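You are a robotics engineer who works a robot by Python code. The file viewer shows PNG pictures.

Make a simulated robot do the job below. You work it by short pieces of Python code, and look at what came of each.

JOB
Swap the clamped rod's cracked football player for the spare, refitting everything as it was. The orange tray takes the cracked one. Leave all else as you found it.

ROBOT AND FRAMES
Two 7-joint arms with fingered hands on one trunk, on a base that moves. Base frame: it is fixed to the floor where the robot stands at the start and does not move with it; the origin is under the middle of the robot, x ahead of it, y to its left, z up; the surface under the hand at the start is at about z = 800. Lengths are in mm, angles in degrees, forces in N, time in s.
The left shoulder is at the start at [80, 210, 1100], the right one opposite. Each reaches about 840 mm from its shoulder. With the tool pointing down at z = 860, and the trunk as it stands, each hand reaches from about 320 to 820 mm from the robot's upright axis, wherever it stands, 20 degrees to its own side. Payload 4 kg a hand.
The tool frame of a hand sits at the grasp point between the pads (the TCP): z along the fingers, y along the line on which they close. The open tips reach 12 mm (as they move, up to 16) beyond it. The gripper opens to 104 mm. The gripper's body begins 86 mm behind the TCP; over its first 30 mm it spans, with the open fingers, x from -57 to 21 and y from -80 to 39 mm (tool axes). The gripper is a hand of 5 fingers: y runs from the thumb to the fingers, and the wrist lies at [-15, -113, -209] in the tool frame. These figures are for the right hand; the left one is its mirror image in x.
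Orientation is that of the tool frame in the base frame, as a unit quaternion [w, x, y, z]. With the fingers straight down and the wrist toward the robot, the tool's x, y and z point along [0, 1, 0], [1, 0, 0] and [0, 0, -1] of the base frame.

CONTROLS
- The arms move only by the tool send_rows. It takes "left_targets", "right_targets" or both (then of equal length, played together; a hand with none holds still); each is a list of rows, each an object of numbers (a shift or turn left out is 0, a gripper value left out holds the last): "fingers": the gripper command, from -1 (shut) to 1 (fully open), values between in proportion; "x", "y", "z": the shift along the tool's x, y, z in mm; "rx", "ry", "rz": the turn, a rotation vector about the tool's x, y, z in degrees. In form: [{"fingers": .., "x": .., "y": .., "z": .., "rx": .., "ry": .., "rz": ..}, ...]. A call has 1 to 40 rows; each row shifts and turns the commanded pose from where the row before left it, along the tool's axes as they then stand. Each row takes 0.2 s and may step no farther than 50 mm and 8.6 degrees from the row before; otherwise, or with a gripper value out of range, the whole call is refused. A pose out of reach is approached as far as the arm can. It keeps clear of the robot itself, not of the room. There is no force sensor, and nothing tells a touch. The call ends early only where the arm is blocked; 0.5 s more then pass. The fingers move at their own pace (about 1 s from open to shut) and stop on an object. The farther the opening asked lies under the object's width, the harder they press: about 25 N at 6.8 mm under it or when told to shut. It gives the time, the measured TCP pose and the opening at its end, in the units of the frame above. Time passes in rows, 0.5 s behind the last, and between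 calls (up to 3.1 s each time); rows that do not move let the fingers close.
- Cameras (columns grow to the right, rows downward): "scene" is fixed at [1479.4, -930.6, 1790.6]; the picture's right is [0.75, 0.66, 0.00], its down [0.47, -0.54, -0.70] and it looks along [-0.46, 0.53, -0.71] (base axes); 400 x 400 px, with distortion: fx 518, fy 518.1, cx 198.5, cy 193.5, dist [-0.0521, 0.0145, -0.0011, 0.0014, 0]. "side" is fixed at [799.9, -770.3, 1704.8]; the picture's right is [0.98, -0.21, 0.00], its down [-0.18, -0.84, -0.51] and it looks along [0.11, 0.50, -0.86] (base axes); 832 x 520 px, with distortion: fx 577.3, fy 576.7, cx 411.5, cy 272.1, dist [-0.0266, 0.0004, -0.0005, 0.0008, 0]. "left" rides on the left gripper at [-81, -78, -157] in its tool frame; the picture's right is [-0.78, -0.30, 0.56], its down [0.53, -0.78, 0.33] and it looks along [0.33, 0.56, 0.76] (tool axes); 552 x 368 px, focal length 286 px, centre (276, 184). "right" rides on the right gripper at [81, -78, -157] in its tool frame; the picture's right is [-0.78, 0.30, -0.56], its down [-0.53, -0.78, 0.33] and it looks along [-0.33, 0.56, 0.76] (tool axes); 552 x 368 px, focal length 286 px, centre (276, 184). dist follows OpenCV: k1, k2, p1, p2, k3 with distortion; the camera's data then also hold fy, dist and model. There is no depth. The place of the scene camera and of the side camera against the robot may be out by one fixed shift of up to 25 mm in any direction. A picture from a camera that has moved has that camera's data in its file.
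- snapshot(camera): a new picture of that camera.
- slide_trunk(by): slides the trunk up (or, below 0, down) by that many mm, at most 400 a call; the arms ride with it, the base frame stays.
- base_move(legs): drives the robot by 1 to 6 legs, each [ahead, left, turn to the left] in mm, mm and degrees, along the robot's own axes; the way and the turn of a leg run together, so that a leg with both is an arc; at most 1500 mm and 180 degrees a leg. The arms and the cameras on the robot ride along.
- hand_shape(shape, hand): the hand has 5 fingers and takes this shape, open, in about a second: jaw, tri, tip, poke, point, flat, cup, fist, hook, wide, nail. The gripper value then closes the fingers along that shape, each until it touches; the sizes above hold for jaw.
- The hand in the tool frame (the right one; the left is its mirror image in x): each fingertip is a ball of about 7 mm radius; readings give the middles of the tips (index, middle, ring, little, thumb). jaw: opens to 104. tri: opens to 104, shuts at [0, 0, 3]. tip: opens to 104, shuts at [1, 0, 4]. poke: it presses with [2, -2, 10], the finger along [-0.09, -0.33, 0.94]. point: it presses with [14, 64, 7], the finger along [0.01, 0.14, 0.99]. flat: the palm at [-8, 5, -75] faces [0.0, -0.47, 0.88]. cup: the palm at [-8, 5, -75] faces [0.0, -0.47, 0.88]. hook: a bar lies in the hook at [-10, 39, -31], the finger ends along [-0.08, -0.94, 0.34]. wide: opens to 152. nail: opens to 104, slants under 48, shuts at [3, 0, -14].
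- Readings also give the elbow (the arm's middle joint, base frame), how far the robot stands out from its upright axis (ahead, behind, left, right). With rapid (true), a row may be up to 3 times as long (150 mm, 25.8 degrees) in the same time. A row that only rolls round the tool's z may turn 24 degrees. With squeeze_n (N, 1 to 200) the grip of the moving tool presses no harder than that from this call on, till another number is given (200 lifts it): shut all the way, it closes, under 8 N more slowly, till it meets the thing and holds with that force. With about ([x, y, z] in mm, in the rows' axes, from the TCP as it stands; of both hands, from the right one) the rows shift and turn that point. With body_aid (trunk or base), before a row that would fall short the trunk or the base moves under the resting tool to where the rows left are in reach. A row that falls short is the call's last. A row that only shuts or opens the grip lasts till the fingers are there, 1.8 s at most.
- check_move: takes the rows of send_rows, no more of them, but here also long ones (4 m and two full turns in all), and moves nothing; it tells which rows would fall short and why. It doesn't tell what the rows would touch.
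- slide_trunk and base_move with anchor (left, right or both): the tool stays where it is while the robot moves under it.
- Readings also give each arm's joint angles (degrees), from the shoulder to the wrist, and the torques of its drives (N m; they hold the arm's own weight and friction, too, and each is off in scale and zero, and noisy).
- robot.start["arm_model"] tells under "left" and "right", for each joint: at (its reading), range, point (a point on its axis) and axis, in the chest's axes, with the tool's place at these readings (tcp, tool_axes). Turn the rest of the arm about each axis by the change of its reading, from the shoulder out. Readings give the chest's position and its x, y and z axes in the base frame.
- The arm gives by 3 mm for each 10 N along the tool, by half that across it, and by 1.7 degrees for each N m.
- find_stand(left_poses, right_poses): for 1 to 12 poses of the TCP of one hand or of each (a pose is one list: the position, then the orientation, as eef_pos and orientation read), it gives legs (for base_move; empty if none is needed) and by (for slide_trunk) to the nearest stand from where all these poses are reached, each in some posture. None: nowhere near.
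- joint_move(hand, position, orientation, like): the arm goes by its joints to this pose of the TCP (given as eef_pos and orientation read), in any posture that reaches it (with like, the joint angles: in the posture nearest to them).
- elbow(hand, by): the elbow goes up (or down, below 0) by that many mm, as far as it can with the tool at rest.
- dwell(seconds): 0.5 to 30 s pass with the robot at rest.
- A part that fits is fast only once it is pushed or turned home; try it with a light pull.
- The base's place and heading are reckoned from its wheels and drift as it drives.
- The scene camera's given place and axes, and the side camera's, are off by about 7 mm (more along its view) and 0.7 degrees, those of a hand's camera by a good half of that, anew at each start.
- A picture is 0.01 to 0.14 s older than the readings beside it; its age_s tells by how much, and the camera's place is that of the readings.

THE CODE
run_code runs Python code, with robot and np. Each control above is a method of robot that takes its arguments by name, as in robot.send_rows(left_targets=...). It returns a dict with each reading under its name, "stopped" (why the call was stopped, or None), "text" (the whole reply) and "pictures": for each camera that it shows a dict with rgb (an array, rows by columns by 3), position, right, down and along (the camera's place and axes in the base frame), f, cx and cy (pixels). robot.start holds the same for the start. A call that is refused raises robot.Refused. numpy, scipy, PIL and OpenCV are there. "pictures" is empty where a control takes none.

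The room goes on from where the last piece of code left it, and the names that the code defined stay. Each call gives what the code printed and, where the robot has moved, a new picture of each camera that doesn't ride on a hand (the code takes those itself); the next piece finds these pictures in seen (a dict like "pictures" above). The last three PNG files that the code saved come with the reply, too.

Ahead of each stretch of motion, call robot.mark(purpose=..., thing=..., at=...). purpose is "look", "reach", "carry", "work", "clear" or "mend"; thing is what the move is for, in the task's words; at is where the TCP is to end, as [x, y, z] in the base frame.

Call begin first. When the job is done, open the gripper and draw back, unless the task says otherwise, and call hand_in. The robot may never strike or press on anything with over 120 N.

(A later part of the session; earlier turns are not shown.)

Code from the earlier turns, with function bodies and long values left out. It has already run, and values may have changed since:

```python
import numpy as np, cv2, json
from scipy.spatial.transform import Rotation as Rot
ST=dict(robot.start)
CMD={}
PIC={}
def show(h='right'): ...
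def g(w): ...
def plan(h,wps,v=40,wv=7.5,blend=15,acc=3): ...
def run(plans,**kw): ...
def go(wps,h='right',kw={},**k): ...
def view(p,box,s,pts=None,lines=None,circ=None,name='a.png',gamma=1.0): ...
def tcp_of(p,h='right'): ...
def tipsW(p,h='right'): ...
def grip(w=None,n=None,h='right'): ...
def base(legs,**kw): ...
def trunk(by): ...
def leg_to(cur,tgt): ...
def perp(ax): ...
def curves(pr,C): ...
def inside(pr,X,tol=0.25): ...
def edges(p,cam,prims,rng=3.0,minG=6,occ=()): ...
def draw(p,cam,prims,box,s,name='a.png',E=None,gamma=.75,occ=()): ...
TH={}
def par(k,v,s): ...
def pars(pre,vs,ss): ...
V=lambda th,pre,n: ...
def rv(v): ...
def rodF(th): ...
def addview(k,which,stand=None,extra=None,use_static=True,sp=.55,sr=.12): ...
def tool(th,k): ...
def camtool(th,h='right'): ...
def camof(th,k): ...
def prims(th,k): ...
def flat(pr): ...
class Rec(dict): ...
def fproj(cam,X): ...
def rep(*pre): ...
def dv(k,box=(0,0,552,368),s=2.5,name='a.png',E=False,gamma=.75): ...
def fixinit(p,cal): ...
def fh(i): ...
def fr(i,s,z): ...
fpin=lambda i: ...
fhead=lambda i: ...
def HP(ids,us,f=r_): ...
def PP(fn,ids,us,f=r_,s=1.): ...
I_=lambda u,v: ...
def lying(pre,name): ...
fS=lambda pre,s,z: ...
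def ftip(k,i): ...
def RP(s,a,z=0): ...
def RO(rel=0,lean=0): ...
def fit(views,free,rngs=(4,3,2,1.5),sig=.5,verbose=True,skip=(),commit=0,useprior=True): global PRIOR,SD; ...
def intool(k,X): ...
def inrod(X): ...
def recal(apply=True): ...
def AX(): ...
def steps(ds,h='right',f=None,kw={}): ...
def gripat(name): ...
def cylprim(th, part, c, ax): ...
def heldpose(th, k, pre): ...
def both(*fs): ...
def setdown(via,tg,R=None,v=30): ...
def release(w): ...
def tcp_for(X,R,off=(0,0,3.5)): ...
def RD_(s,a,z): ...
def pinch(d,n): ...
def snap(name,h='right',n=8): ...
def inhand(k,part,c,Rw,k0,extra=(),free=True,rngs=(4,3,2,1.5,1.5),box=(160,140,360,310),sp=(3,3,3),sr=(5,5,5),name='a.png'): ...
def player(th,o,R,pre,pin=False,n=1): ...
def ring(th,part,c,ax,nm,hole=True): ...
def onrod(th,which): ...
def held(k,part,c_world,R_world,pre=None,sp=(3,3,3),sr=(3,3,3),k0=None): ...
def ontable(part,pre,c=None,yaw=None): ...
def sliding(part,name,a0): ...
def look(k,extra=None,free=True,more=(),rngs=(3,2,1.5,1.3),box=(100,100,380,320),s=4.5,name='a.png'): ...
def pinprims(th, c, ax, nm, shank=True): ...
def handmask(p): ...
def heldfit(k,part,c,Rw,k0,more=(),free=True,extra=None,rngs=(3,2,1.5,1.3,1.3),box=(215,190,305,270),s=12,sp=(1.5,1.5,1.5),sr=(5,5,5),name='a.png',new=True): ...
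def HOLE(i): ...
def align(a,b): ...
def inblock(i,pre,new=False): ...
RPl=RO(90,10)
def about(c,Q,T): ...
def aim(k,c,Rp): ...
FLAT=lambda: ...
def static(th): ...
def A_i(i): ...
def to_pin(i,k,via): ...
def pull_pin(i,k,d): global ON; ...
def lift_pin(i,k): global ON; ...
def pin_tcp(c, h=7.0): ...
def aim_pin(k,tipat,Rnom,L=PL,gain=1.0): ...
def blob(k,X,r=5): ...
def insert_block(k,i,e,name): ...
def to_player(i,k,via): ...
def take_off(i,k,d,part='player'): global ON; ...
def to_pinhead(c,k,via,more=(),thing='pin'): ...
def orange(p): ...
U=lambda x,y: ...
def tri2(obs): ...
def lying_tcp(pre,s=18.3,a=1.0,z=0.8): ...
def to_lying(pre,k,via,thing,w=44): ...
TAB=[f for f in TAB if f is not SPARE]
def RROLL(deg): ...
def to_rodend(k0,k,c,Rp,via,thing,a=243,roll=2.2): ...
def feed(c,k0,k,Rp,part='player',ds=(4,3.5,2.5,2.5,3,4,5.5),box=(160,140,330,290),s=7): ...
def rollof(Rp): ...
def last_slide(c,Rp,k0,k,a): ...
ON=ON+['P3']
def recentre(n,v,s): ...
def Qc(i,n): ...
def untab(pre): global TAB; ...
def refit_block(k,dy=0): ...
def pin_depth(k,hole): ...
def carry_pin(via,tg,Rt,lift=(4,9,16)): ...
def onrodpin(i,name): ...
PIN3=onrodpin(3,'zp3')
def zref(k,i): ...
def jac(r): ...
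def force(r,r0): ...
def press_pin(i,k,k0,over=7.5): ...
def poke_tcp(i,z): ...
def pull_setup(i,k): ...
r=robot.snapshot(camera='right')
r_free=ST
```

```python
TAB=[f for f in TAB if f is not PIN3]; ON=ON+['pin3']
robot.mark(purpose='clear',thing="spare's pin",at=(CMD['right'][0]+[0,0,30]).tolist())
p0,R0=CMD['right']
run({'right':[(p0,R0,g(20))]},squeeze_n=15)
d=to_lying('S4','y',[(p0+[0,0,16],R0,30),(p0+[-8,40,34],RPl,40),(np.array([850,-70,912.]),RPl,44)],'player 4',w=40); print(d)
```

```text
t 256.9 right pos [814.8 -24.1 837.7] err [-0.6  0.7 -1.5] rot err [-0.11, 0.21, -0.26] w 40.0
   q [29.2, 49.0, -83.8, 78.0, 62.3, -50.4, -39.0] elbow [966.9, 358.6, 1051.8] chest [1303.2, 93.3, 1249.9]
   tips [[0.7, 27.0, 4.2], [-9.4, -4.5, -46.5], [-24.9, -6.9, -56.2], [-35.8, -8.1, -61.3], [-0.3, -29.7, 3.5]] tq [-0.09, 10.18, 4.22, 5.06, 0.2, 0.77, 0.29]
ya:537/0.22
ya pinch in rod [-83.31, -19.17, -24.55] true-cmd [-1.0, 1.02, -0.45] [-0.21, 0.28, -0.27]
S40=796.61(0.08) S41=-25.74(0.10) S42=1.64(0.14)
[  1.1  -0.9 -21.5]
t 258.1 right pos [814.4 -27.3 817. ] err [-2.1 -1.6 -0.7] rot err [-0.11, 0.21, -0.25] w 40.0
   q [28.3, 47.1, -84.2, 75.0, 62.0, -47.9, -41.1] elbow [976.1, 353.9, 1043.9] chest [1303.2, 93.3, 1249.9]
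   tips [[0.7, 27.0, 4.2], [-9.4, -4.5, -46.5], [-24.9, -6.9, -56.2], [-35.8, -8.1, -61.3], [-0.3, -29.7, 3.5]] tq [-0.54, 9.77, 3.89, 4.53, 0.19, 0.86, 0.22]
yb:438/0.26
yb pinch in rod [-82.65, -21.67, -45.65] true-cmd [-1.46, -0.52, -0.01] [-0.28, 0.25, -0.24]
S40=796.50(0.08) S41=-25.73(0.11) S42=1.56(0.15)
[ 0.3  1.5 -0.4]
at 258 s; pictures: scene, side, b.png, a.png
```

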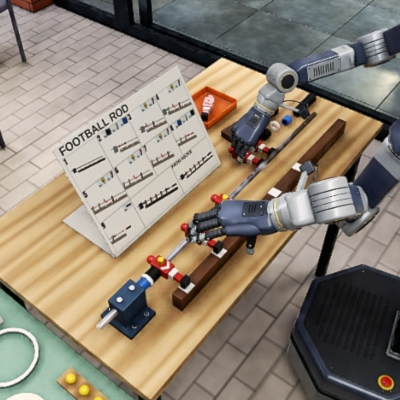

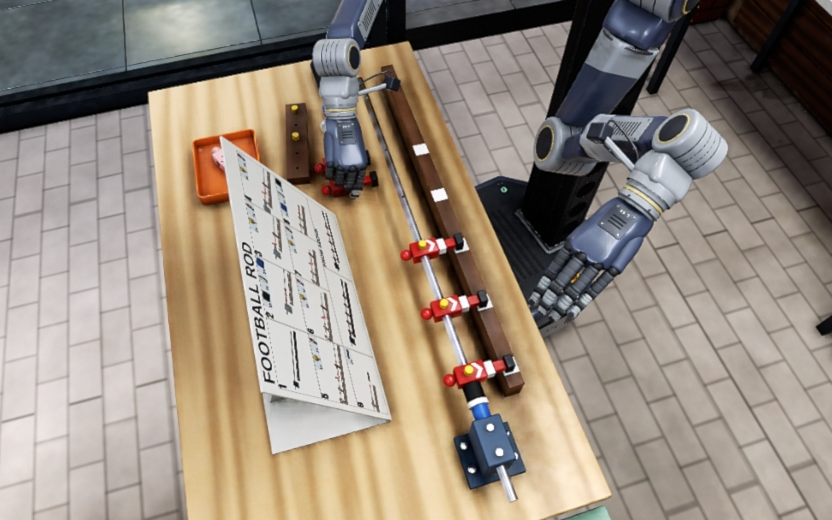

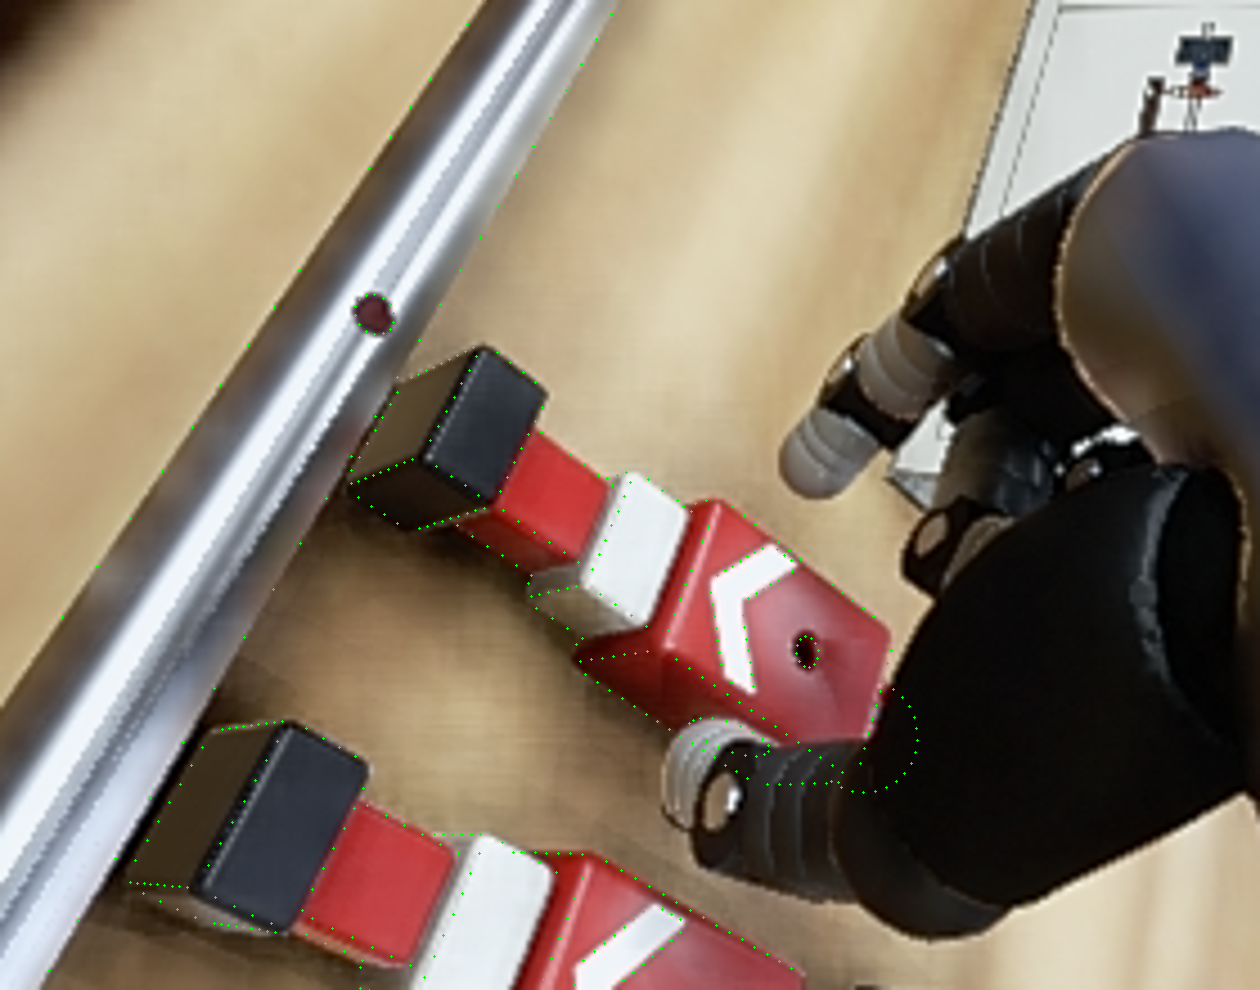

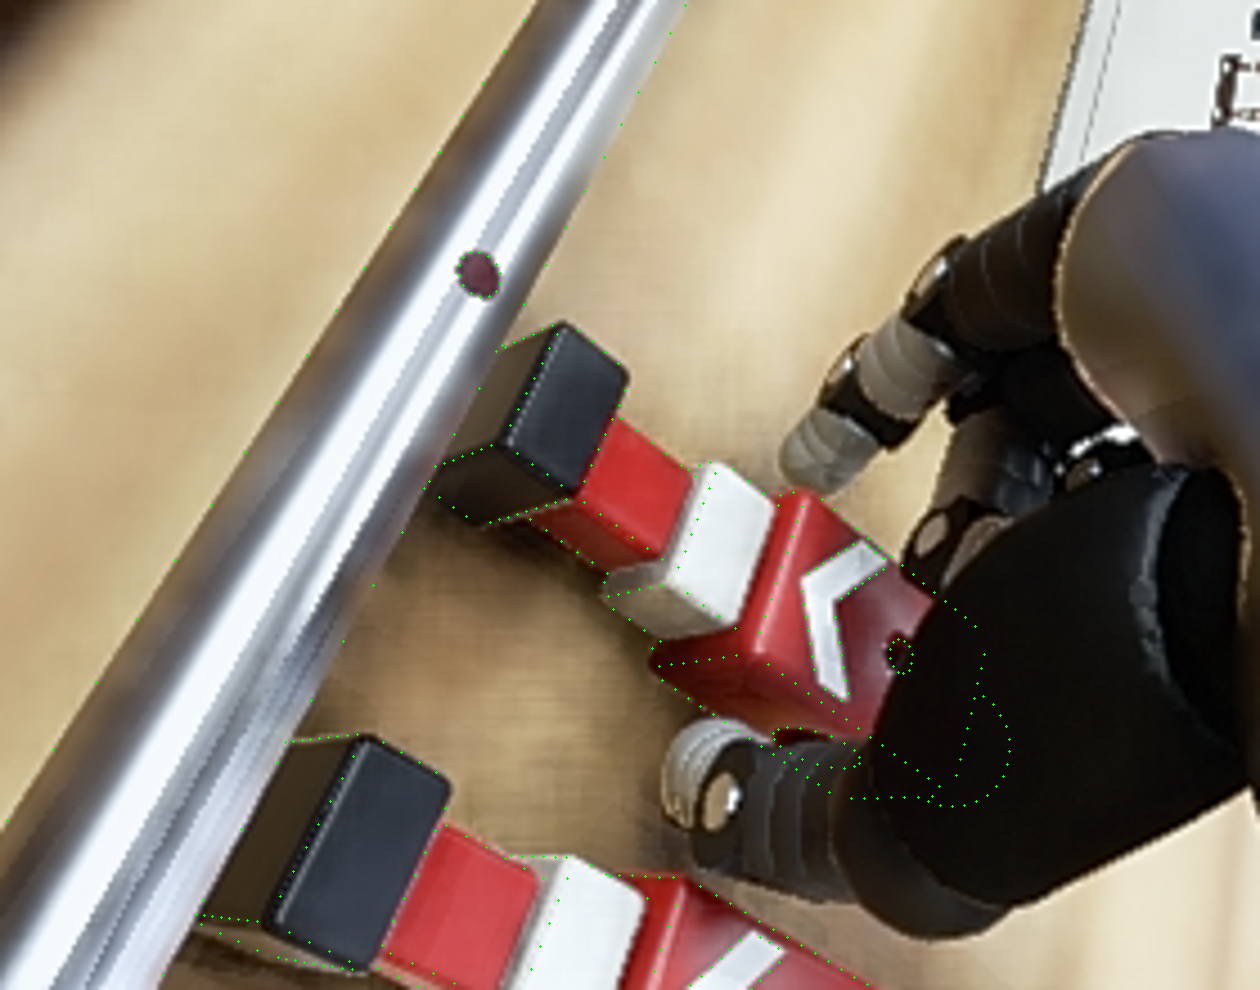

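```python
def pick_lying(pre,k,d):
    pinch(d,15); untab(pre)
    return heldfit(k,'player',np.array([TH[pre+'0'],TH[pre+'1'],TH['tab']+TH['tz']]),rv([0,0,TH[pre+'2']]),None,free=False,box=(160,140,330,290),s=7,name='b.png')
c,Rp=pick_lying('S4','yc',np.array([0,0,0.]))
x=V(TH,'h_yc_',6)
if 22<ST['right_gripper_width']<31 and abs(x[0]+18)<2.5 and np.abs(x[3:]).max()<4:
    p0,R0=CMD['right']
    c,Rp=to_rodend('yc','yd',c,Rp,[(p0+[0,0,16],R0),(p0+[0,14,62],R0),(p0+[14,80,80],R0)],'player 4')
```

```text
t 259.2 right pos [814.3 -27.  816.7] err [-2.2 -1.3 -1. ] rot err [-0.12, 0.1, -0.36] w 23.3
   q [28.3, 47.1, -84.2, 75.0, 62.0, -48.0, -41.1] elbow [976.1, 353.9, 1043.9] chest [1303.1, 93.3, 1249.9]
   tips [[0.0, 17.0, 4.1], [-9.2, -2.9, -48.5], [-24.3, -7.4, -57.6], [-36.1, -7.4, -64.4], [-0.9, -22.4, 3.0]] tq [-0.2, 9.77, 3.87, 4.42, 0.35, 0.92, 0.2]
removed 1
yc:474/0.23
h_yc_0=-17.68(0.22) h_yc_1=-1.66(0.21) h_yc_2=8.32(0.33) h_yc_3=0.30(0.42) h_yc_4=-0.04(0.30) h_yc_5=-0.28(0.21)
part in rod [-101.02, -19.74, -47.44] rot [ 0.2  0.1 -0.3] true-cmd [-1.57, -0.33, -0.21]
t 262.4 right pos [908.  237.1 867. ] err [-0.2 -2.5  1.4] rot err [-0.04, 0.04, -0.0] w 22.8
   q [97.5, 49.5, -105.2, 107.9, 78.9, -68.1, -71.3] elbow [1175.2, 514.2, 1059.4] chest [1303.9, 94.6, 1250.1]
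   tips [[0.7, 17.5, 3.7], [-8.8, -1.9, -59.7], [-24.4, -3.8, -65.7], [-37.1, -6.0, -70.6], [0.3, -20.8, 2.9]] tq [-0.36, 6.25, 3.28, 4.66, 0.67, 0.46, 0.29]
yd:594/0.22
h_yd_0=-16.65(0.14) h_yd_1=-1.02(0.18) h_yd_2=7.93(0.28) h_yd_3=0.73(0.41) h_yd_4=-1.04(0.24) h_yd_5=0.65(0.19)
part in rod [0.6, 241.9, 1.55] rot [ 0.6 -3.3  0.6] true-cmd [-0.48, -0.48, 1.32]
at 262 s; pictures: scene, side, b.png, a.png
```

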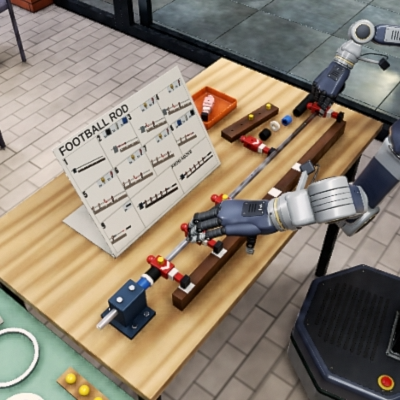

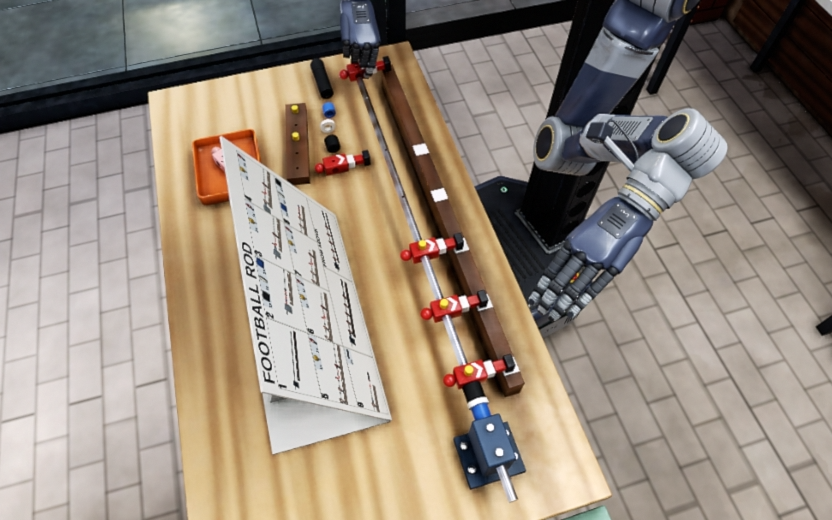

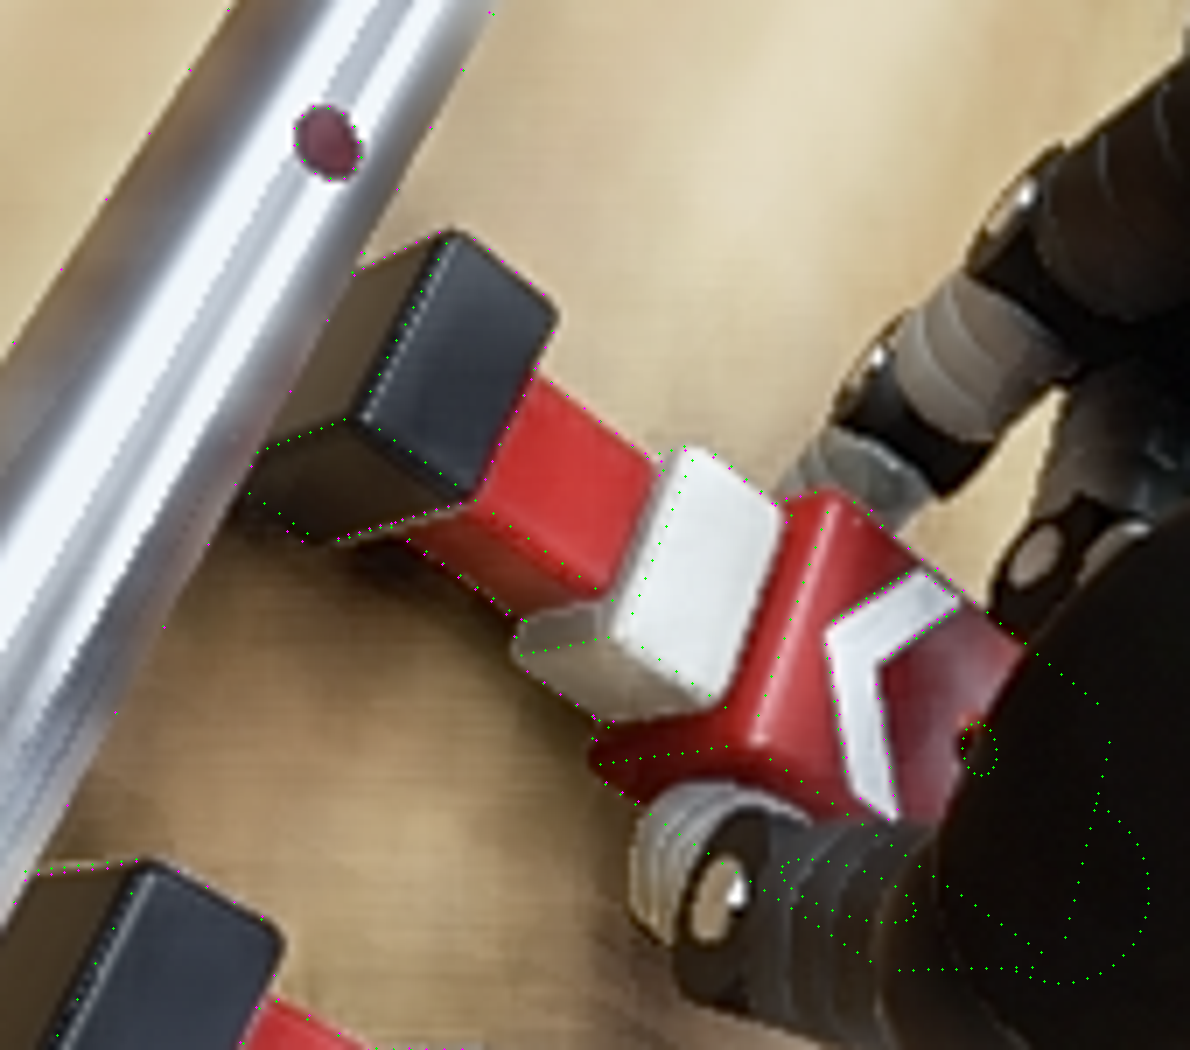

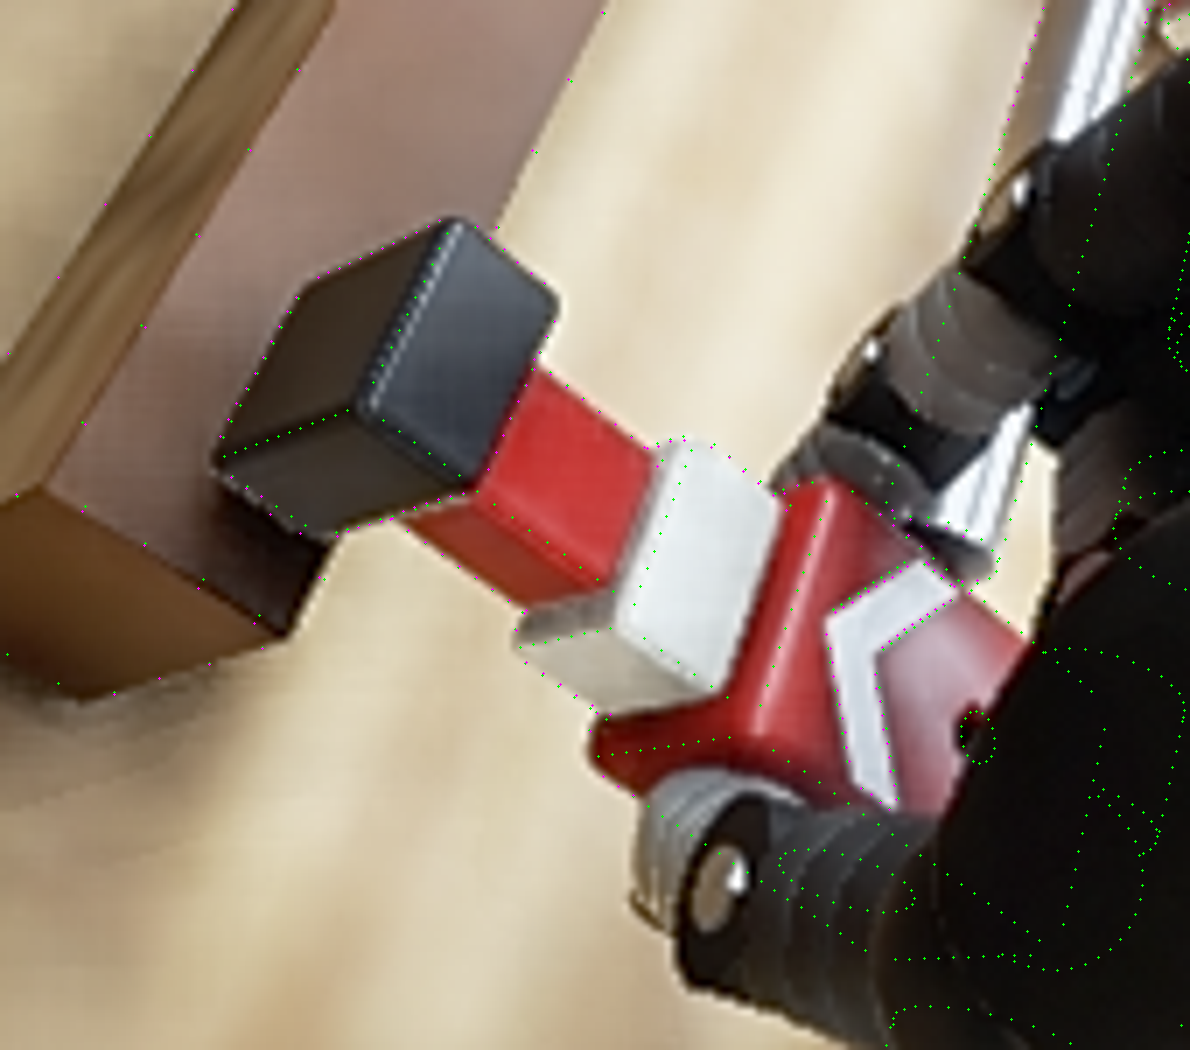

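```python
def feed(c,k0,k,Rp,part='player',ds=(4,3.5,2.5,2.5,3,4,5.5),box=(160,140,330,290),s=7,name='b.png',want=(-.3,.4)):
    e=inrod(c); tc=rodF(TH)[1].T@(tool(TH,k0)[0]-CMD['right'][0])
    es=e[0]-.5*(tc[0]-want[0]); ez=e[2]-.5*(tc[2]-want[1]); print('trim',-es,-ez)
    steps([RD_(-es,-ds[0],-ez)]+[RD_(0,-x,0) for x in ds[1:]])
    return heldfit(k,part,c,Rp,k0,box=box,s=s,name=name)
def slide_to(c,Rp,k0,k,a):
    e=inrod(c); Rr=rodF(TH)[1]; p0,R0=CMD['right']; p0=p0+RD_(-e[0]*.7,0,-e[2]*.7)
    t_,R_=about(RP(0,0,0),Rr@rv([0,rollof(Rp)-.3,0])@Rr.T,(p0,R0)); t_=t_+AX()*(a-e[1])
    pl=plan('right',[(p0+AX()*-20,R0),(p0+AX()*(a-e[1]+40),R0),(t_+AX()*3.5,R_)],v=24)+[(t_+AX()*1.2,R_,None),(t_,R_,None)]
    run({'right':pl}); show()
    return heldfit(k,'player',c,Rp,k0,box=(160,140,330,290),s=7)
robot.mark(purpose='work',thing='player 4: slide it onto the rod',at=(CMD['right'][0]+AX()*(-120-242)).tolist())
a0=inrod(c)[1]; c,Rp=feed(c,'yd','ye',Rp)
if abs(inrod(c)[1]-(a0-25))<2 and np.linalg.norm(inrod(c)[[0,2]])<1.5:
    c,Rp=slide_to(c,Rp,'ye','yf',-120.3-.3)
```

```text
trim -0.6894339728212103 -1.0915829859533768
t 264.1 right pos [908.7 214.7 864.1] err [ 0.5  0.1 -0.5] rot err [-0.04, 0.04, -0.0] w 22.9
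   q [94.3, 47.7, -105.7, 108.7, 75.4, -66.8, -67.0] elbow [1163.0, 505.1, 1051.9] chest [1303.9, 94.6, 1250.1]
   tips [[0.7, 17.5, 3.7], [-8.8, -1.9, -59.7], [-24.4, -3.8, -65.7], [-37.1, -6.0, -70.6], [0.3, -20.8, 2.9]] tq [-0.14, 5.75, 3.39, 5.28, 0.63, 0.63, 0.29]
ye:644/0.21
h_ye_0=-16.62(0.14) h_ye_1=-1.07(0.18) h_ye_2=8.00(0.28) h_ye_3=0.12(0.40) h_ye_4=0.00(0.24) h_ye_5=-0.17(0.19)
part in rod [0.03, 218.31, -0.38] rot [ 0.8 -3.3  0.5] true-cmd [-0.39, 0.9, 0.57]
t 268.0 right pos [ 917.7 -125.1  863.2] err [-0.5 -0.9 -0.7] rot err [0.02, 0.11, 0.22] w 22.6
   q [9.6, 42.8, -76.0, 85.1, 39.6, -56.9, -14.9] elbow [976.2, 287.4, 1026.1] chest [1303.7, 92.7, 1249.7]
   tips [[1.3, 16.9, 3.7], [-8.8, -1.9, -59.7], [-24.4, -3.8, -65.7], [-37.1, -6.0, -70.6], [0.3, -20.8, 2.9]] tq [0.0, 9.5, 4.12, 4.57, -0.45, 1.18, 0.26]
yf:722/0.22
h_yf_0=-16.19(0.14) h_yf_1=-1.55(0.18) h_yf_2=8.23(0.28) h_yf_3=0.16(0.40) h_yf_4=-0.26(0.24) h_yf_5=-0.82(0.18)
part in rod [-0.41, -120.65, -0.52] rot [ 1.  -0.4 -0.2] true-cmd [-1.13, 0.42, 0.45]
at 268 s; pictures: scene, side, b.png, a.png
```

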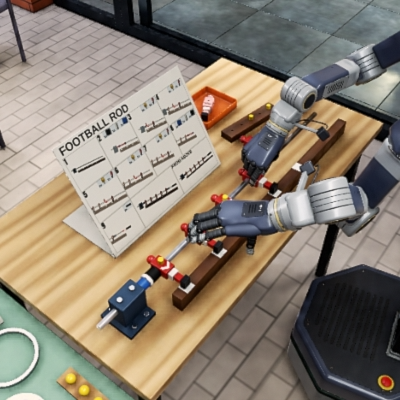

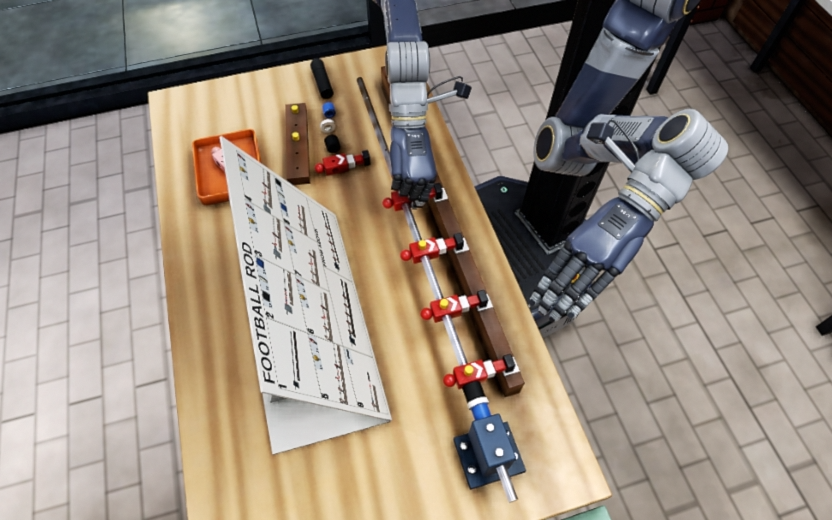

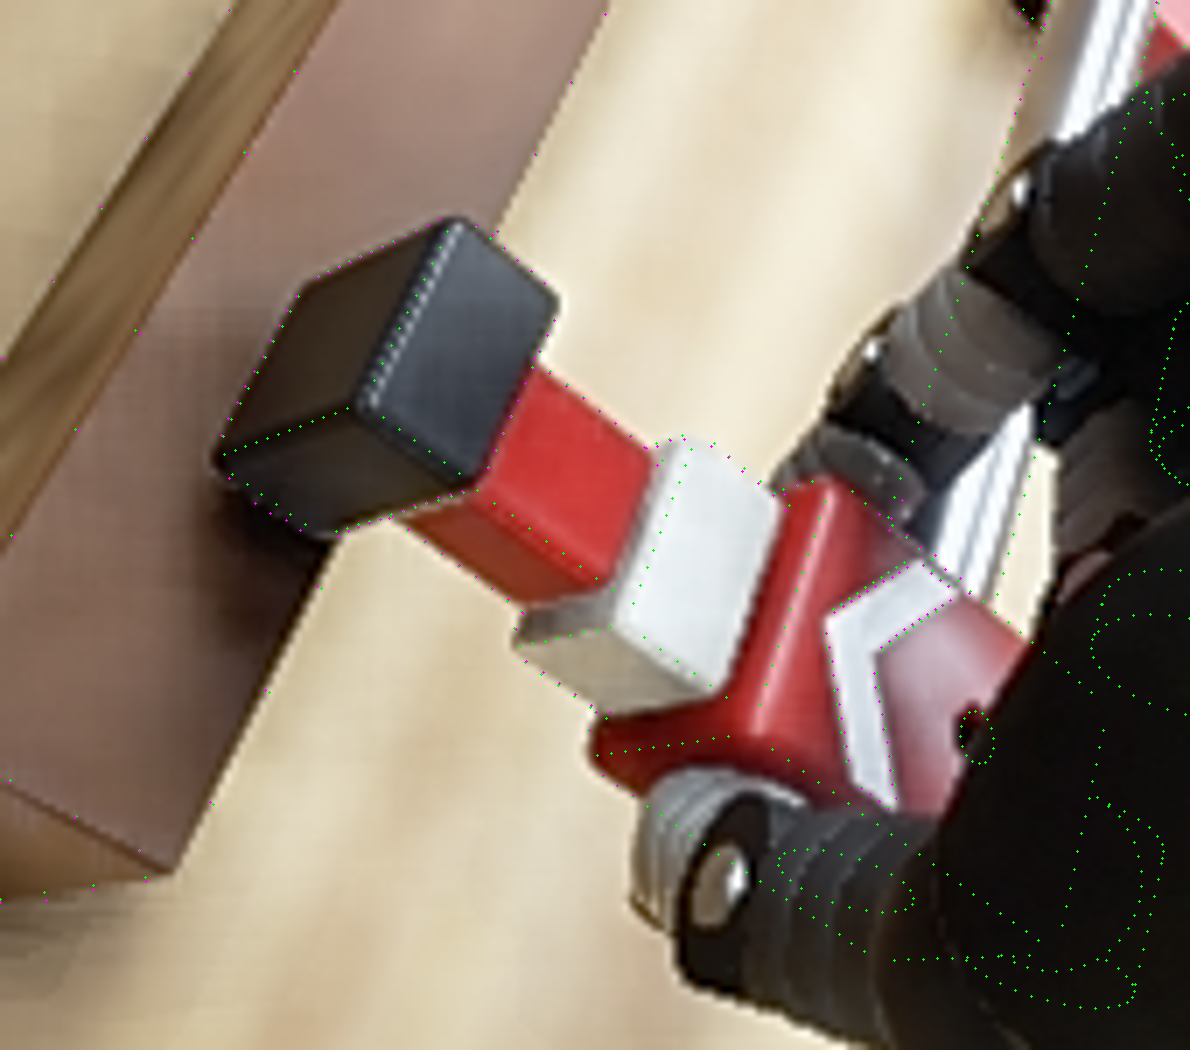

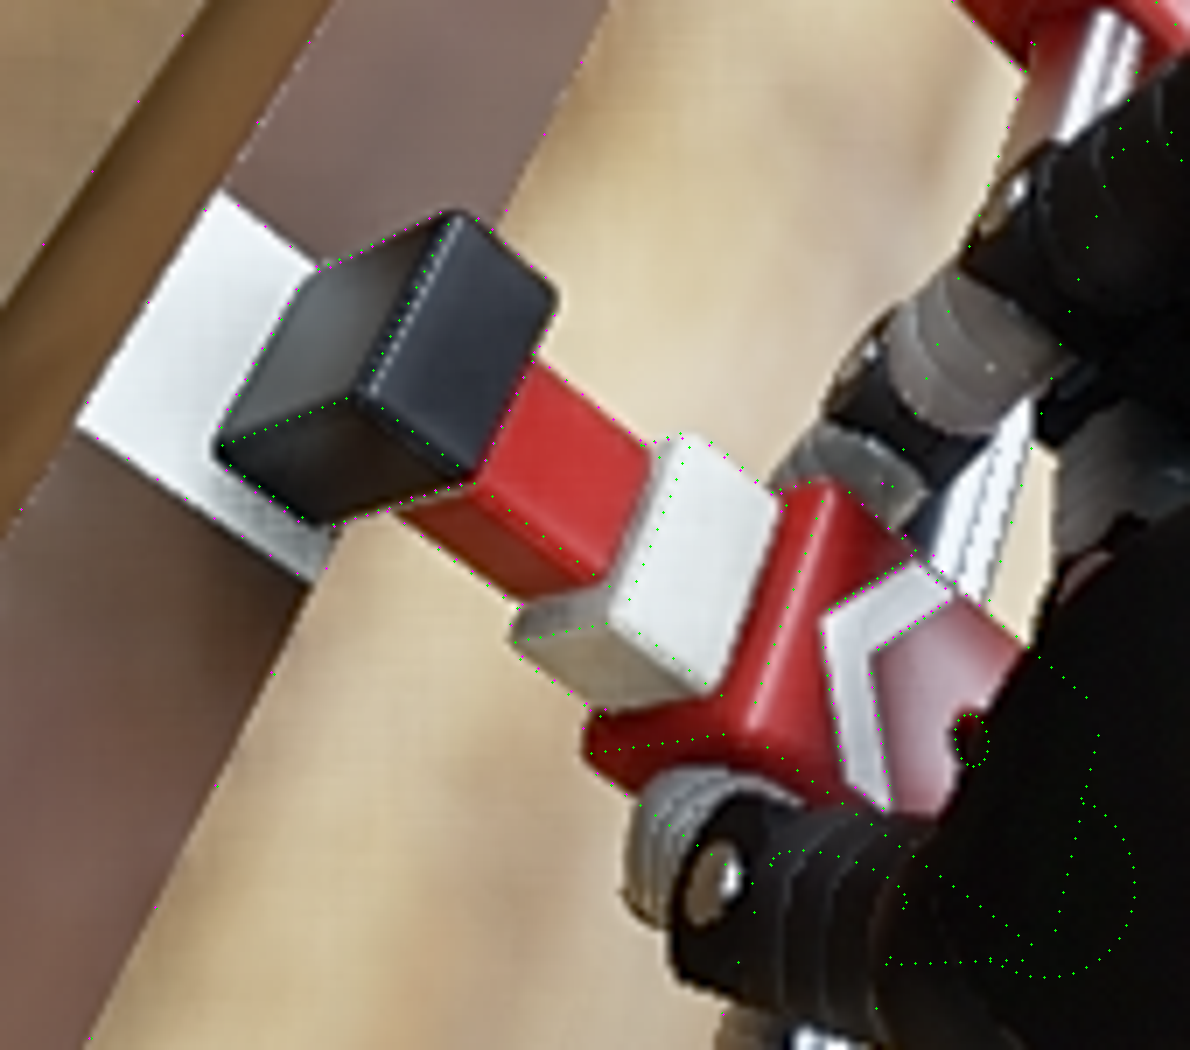

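```python
def let_go_player(i,k,c):
    global ON
    robot.mark(purpose='clear',thing='player %d'%i,at=(CMD['right'][0]+[0,0,40]).tolist())
    p,R=CMD['right']; run({'right':[(p,R,g(25)),(p,R,g(30)),(p,R,g(36)),(p,R,g(42))]}); show()
    ON=ON+['P%d'%i]; par('da%d'%i,inrod(c)[1]-A_i(i),2); par('dr%d'%i,0,1.5)
    look(k,more=('da%d'%i,'dr%d'%i),box=(160,140,330,290),s=7)
let_go_player(4,'yg',c)
```

```text
t 270.0 right pos [ 916.6 -124.6  862.7] err [-1.6 -0.4 -1.2] rot err [0.02, 0.11, 0.22] w 40.0
   q [9.6, 42.8, -76.1, 85.1, 39.5, -56.9, -14.9] elbow [978.8, 285.7, 1027.1] chest [1303.3, 92.6, 1249.7]
   tips [[-0.2, 28.2, 3.1], [-8.9, -3.6, -47.1], [-24.7, -6.8, -55.9], [-37.0, -7.5, -62.4], [0.0, -28.6, 4.2]] tq [-0.29, 9.57, 3.63, 5.25, -0.03, 0.88, 0.31]
yg:638/0.22
yg pinch in rod [16.43, -122.56, 0.3] true-cmd [-1.09, 0.0, -0.27] [-0.03, 0.03, 0.11]
da4=-0.67(0.12) dr4=-0.31(0.16)
at 270 s; pictures: scene, side, a.png
```

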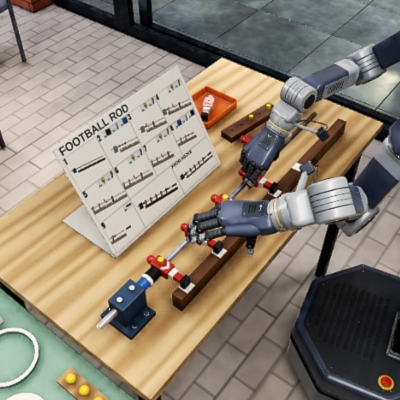

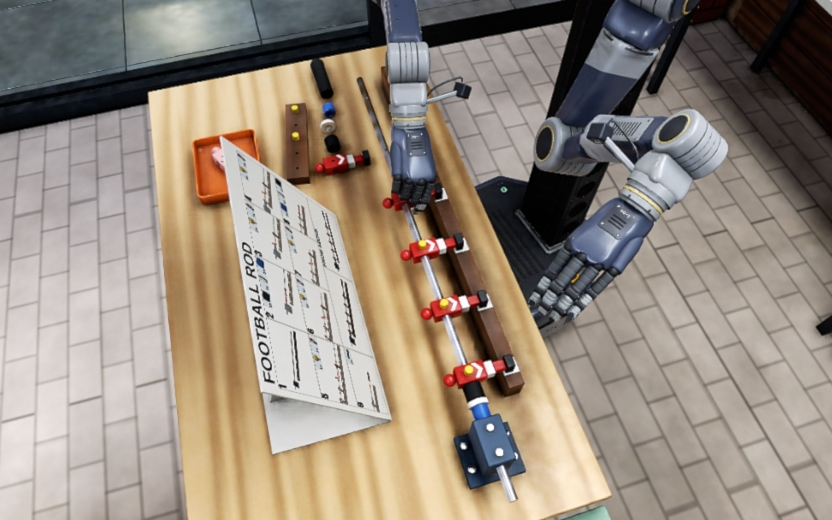

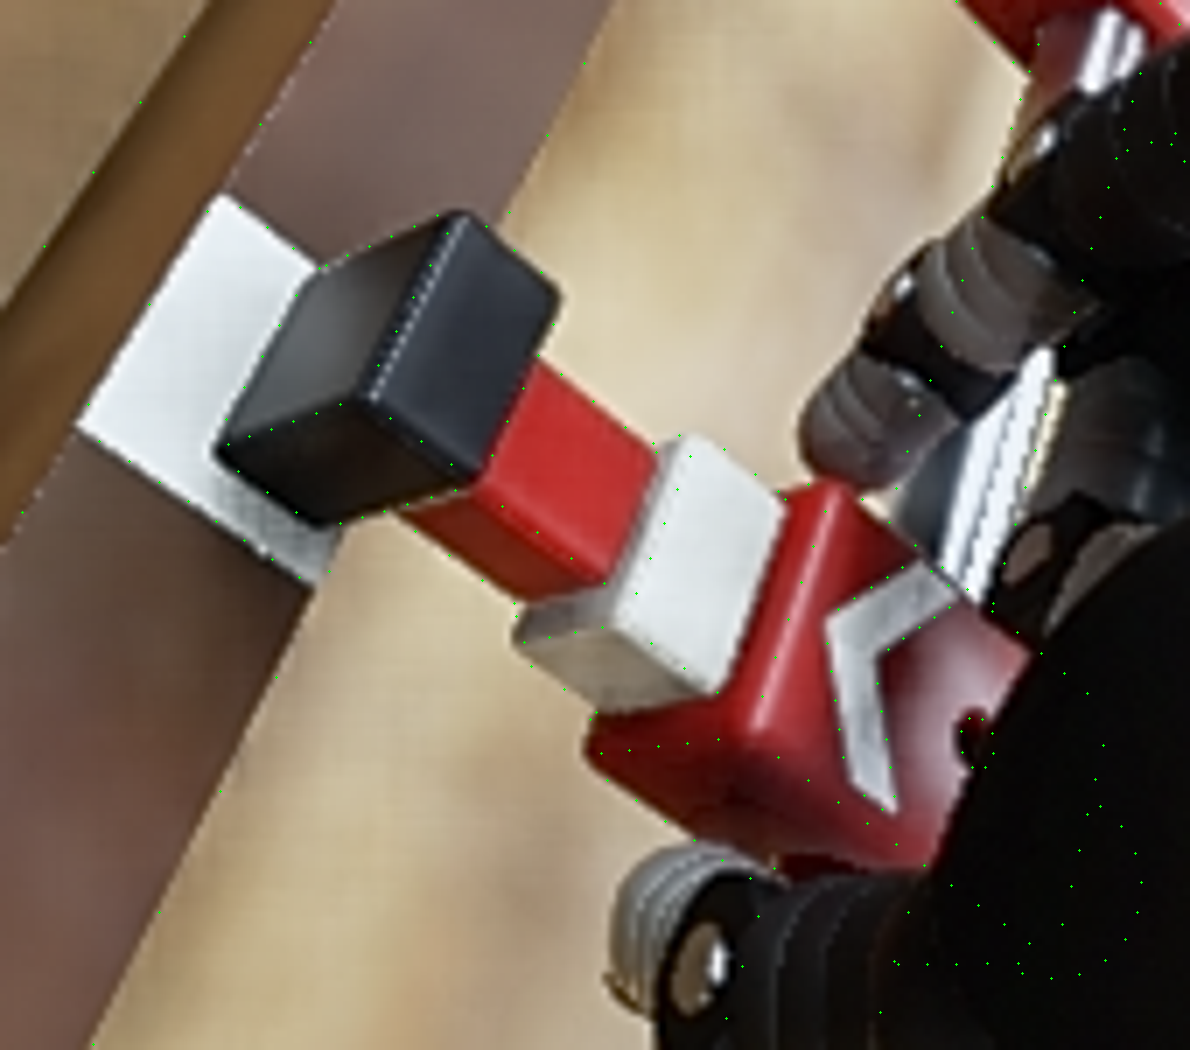

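```python
def blockpin_tcp(i,n): return Qc(i,n)-RPl@[2.3,-.9,13.8]
def to_blockpin(i,n,k,via,thing):
    par(n+'0',0,.4);par(n+'1',0,.4);par(n+'2',-.8,.5)
    tg=blockpin_tcp(i,n); robot.mark(purpose='reach',thing=thing,at=tg.tolist())
    go(via+[(tg+[0,0,36],RPl,26),(tg+[0,0,8],RPl,22)],v=38)
    look(k+'a',more=(n+'*',),name='b.png',box=(200,160,340,290),s=7)
    d=blockpin_tcp(i,n)-tool(TH,k+'a')[0]; print(d)
    if np.linalg.norm(d[:2])>4: return
    r0=ST
    steps([[d[0]*.7,d[1]*.7,d[2]*.45],[0,0,d[2]*.35],[0,0,d[2]*.2]]); force(ST,r0)
    look(k+'b',more=(n+'*',),box=(215,190,305,270),s=12,free=False); print('pin in tool',intool(k+'b',Qc(i,n)))
p0,R0=CMD['right']
to_blockpin(2,'Q4','z',[(p0+[0,0,30],R0),(p0+[-14,25,56],RPl)],"player 4's pin")
```

```text
t 272.9 right pos [731.8 115.2 842.2] err [ 0.2 -0.1 -0.9] rot err [0.03, 0.21, 0.07] w 24.5
   q [42.2, 47.3, -69.9, 68.5, 73.4, -64.0, -70.4] elbow [1001.6, 401.4, 1041.7] chest [1303.3, 94.1, 1250.5]
   tips [[0.6, 18.1, 3.6], [-8.9, -3.6, -47.1], [-25.2, -7.2, -54.7], [-35.4, -7.7, -62.7], [0.6, -19.4, 3.4]] tq [-0.08, 10.82, 3.44, 5.12, 0.6, 0.52, 0.32]
za:630/0.26
za pinch in rod [-162.4, 123.37, -20.64] true-cmd [-0.38, 1.12, -0.43] [-0.2, 0.27, -0.11]
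Q40=-0.44(0.23) Q41=-0.03(0.19) Q42=-0.43(0.33)
[-0.  -1.1 -7.2]
t 273.7 right pos [730.5 115.4 835. ] err [-1.1  0.9 -0.9] rot err [0.03, 0.21, 0.07] w 24.8
   q [41.8, 46.7, -69.9, 67.4, 73.3, -63.3, -71.3] elbow [1001.9, 401.6, 1040.3] chest [1303.3, 94.2, 1250.5]
   tips [[0.2, 18.2, 4.3], [-8.9, -3.6, -47.1], [-25.2, -7.2, -54.7], [-35.4, -7.7, -62.7], [0.6, -19.4, 3.4]] tq [-0.33, 10.6, 3.44, 5.07, 0.59, 0.6, 0.22]
force on hand (s,a,z) [0.5 0.6 0.7]
zb:588/0.25
zb pinch in rod [-162.58, 122.68, -28.28] true-cmd [-0.52, 1.23, -0.86] [-0.2, 0.43, -0.08]
Q40=-0.31(0.23) Q41=-0.36(0.19) Q42=-0.41(0.32)
pin in tool [ 2.6 -0.2 13.3]
at 274 s; pictures: scene, side, b.png, a.png
```

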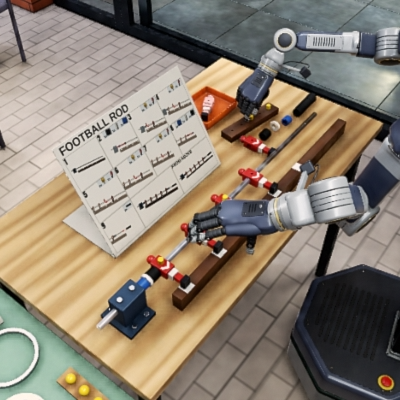

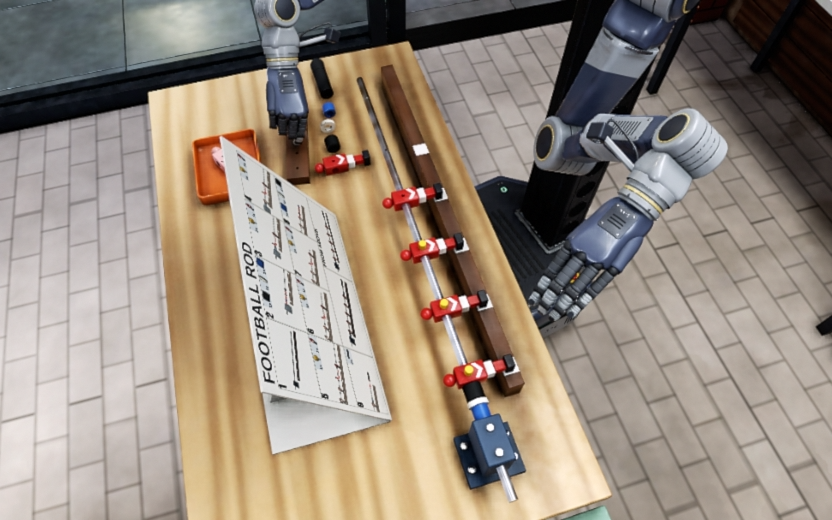

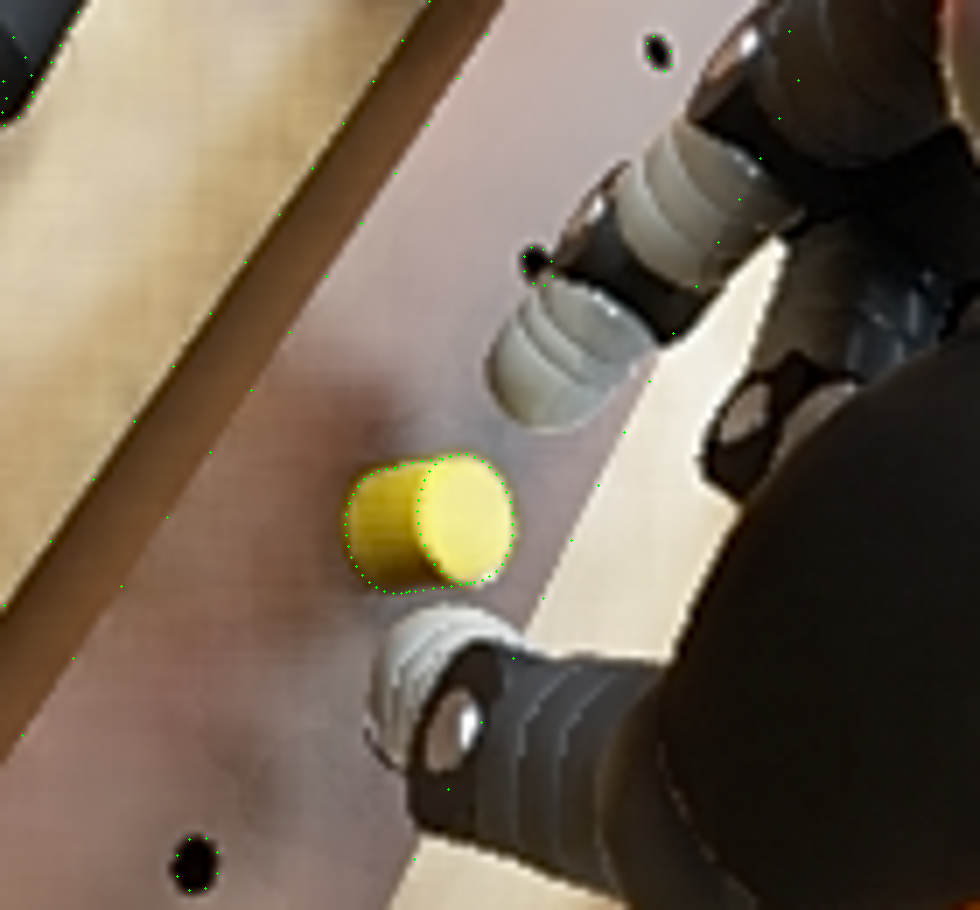

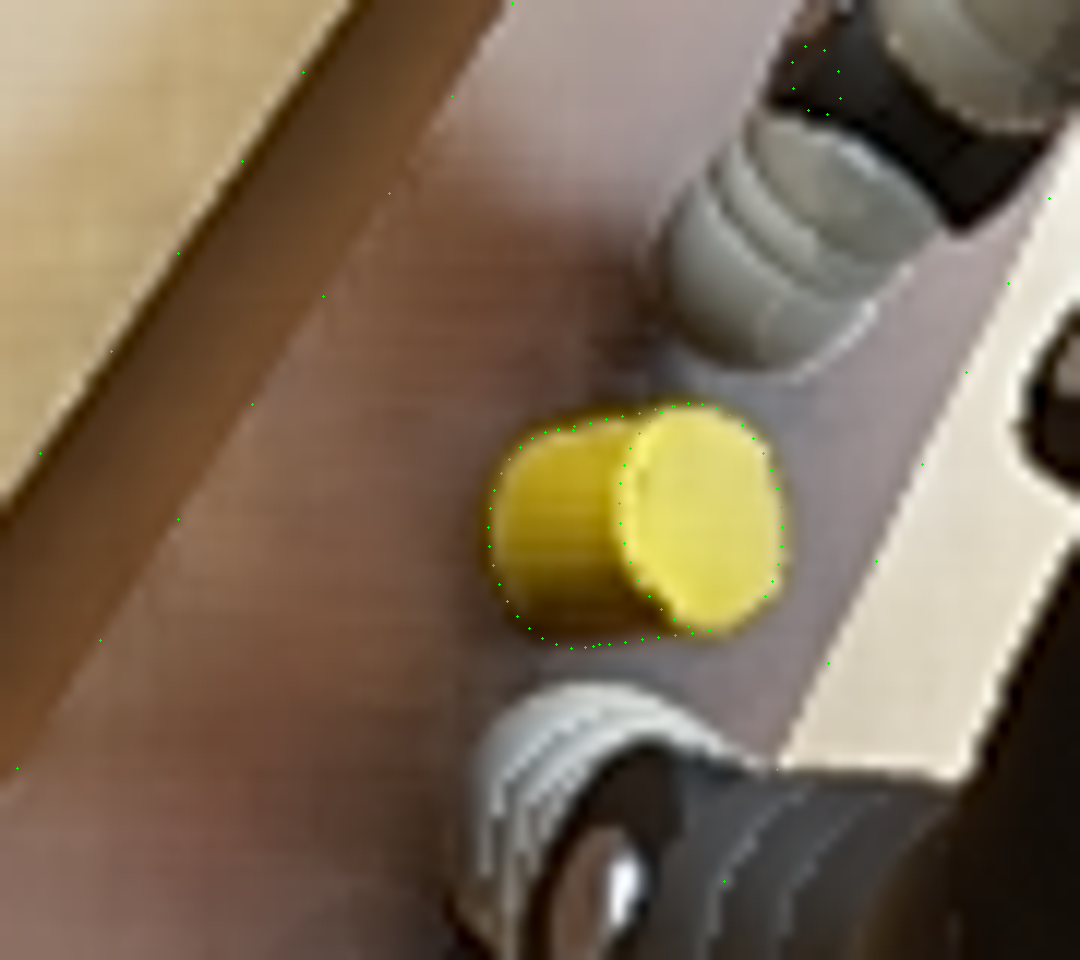

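```python
def take_pin(i,n,k,dz=-.9):
    p,R=CMD['right']; p=p+[0,0,dz]
    run({'right':[(p,R,None),(p,R,-1.)]},squeeze_n=13); show(); untab(n)
    x=intool(k+'b',Qc(i,n)); t0=tool(TH,k+'b')[0]
    robot.mark(purpose='carry',thing='pin',at=(p+[0,0,40]).tolist())
    steps([[0,0,2],[0,0,3],[0,0,3.5],[0,0,3.5]])
    c,Rp=heldfit(k+'c','pin',Qc(i,n)+[0,0,1],np.eye(3),k+'b',free=False,sp=(1.5,1.5,1.5),sr=(4,4,4),name=None)
    refit_block(k+'c'); dv(k+'c',(215,190,305,270),12,E=True,gamma=.7)
    c,Rp=pin_depth(k+'c',HOLE(i)); print(c-HOLE(i),np.degrees(Rot.from_matrix(Rp).as_rotvec())); return c,Rp
c,Rp=take_pin(2,'Q4','z')
```

```text
t 275.2 right pos [730.3 115.4 834.9] err [-1.3  0.9 -0.1] rot err [0.03, 0.21, 0.07] w 10.2
   q [41.8, 46.7, -69.8, 67.3, 73.4, -63.2, -71.5] elbow [1001.9, 401.6, 1040.3] chest [1303.4, 94.0, 1250.4]
   tips [[0.5, 10.6, 4.0], [-8.5, -4.4, -48.9], [-23.8, -7.5, -57.1], [-36.1, -7.8, -64.4], [-0.4, -12.0, 1.5]] tq [-0.13, 10.14, 2.98, 4.44, 0.28, 0.35, 0.21]
removed 1
t 276.3 right pos [731.1 115.2 845.2] err [-0.5  0.7 -1.8] rot err [0.03, 0.21, 0.07] w 9.3
   q [42.1, 47.4, -69.5, 68.9, 73.2, -64.5, -70.0] elbow [1000.1, 399.3, 1042.0] chest [1303.3, 94.1, 1250.5]
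   tips [[1.0, 11.1, 4.1], [-7.8, -3.8, -58.0], [-25.4, -6.2, -65.0], [-36.0, -6.3, -70.1], [-0.2, -11.7, 3.2]] tq [0.05, 11.45, 3.85, 4.92, 0.58, 0.39, 0.27]
zc:643/0.27
h_zc_0=2.87(0.49) h_zc_1=-0.10(0.52) h_zc_2=12.98(0.97) h_zc_3=0.46(0.81) h_zc_4=0.46(0.91) h_zc_5=-0.00(4.00)
part in rod [-161.59, 123.67, -26.95] rot [ 0.4  0.3 -1.7] true-cmd [-0.65, 2.16, -0.79]
zc:643/0.21
B0=731.44(0.08) B1=115.14(0.07) B2=-8.01(0.06)
shift toward camera -0.98 left [-0.7  0.8]
in tool [ 2.5  0.2 13.7]
[-0.5  0.8 10.4] [0.4 0.6 0.1]
at 276 s; pictures: scene, side, a.png
```

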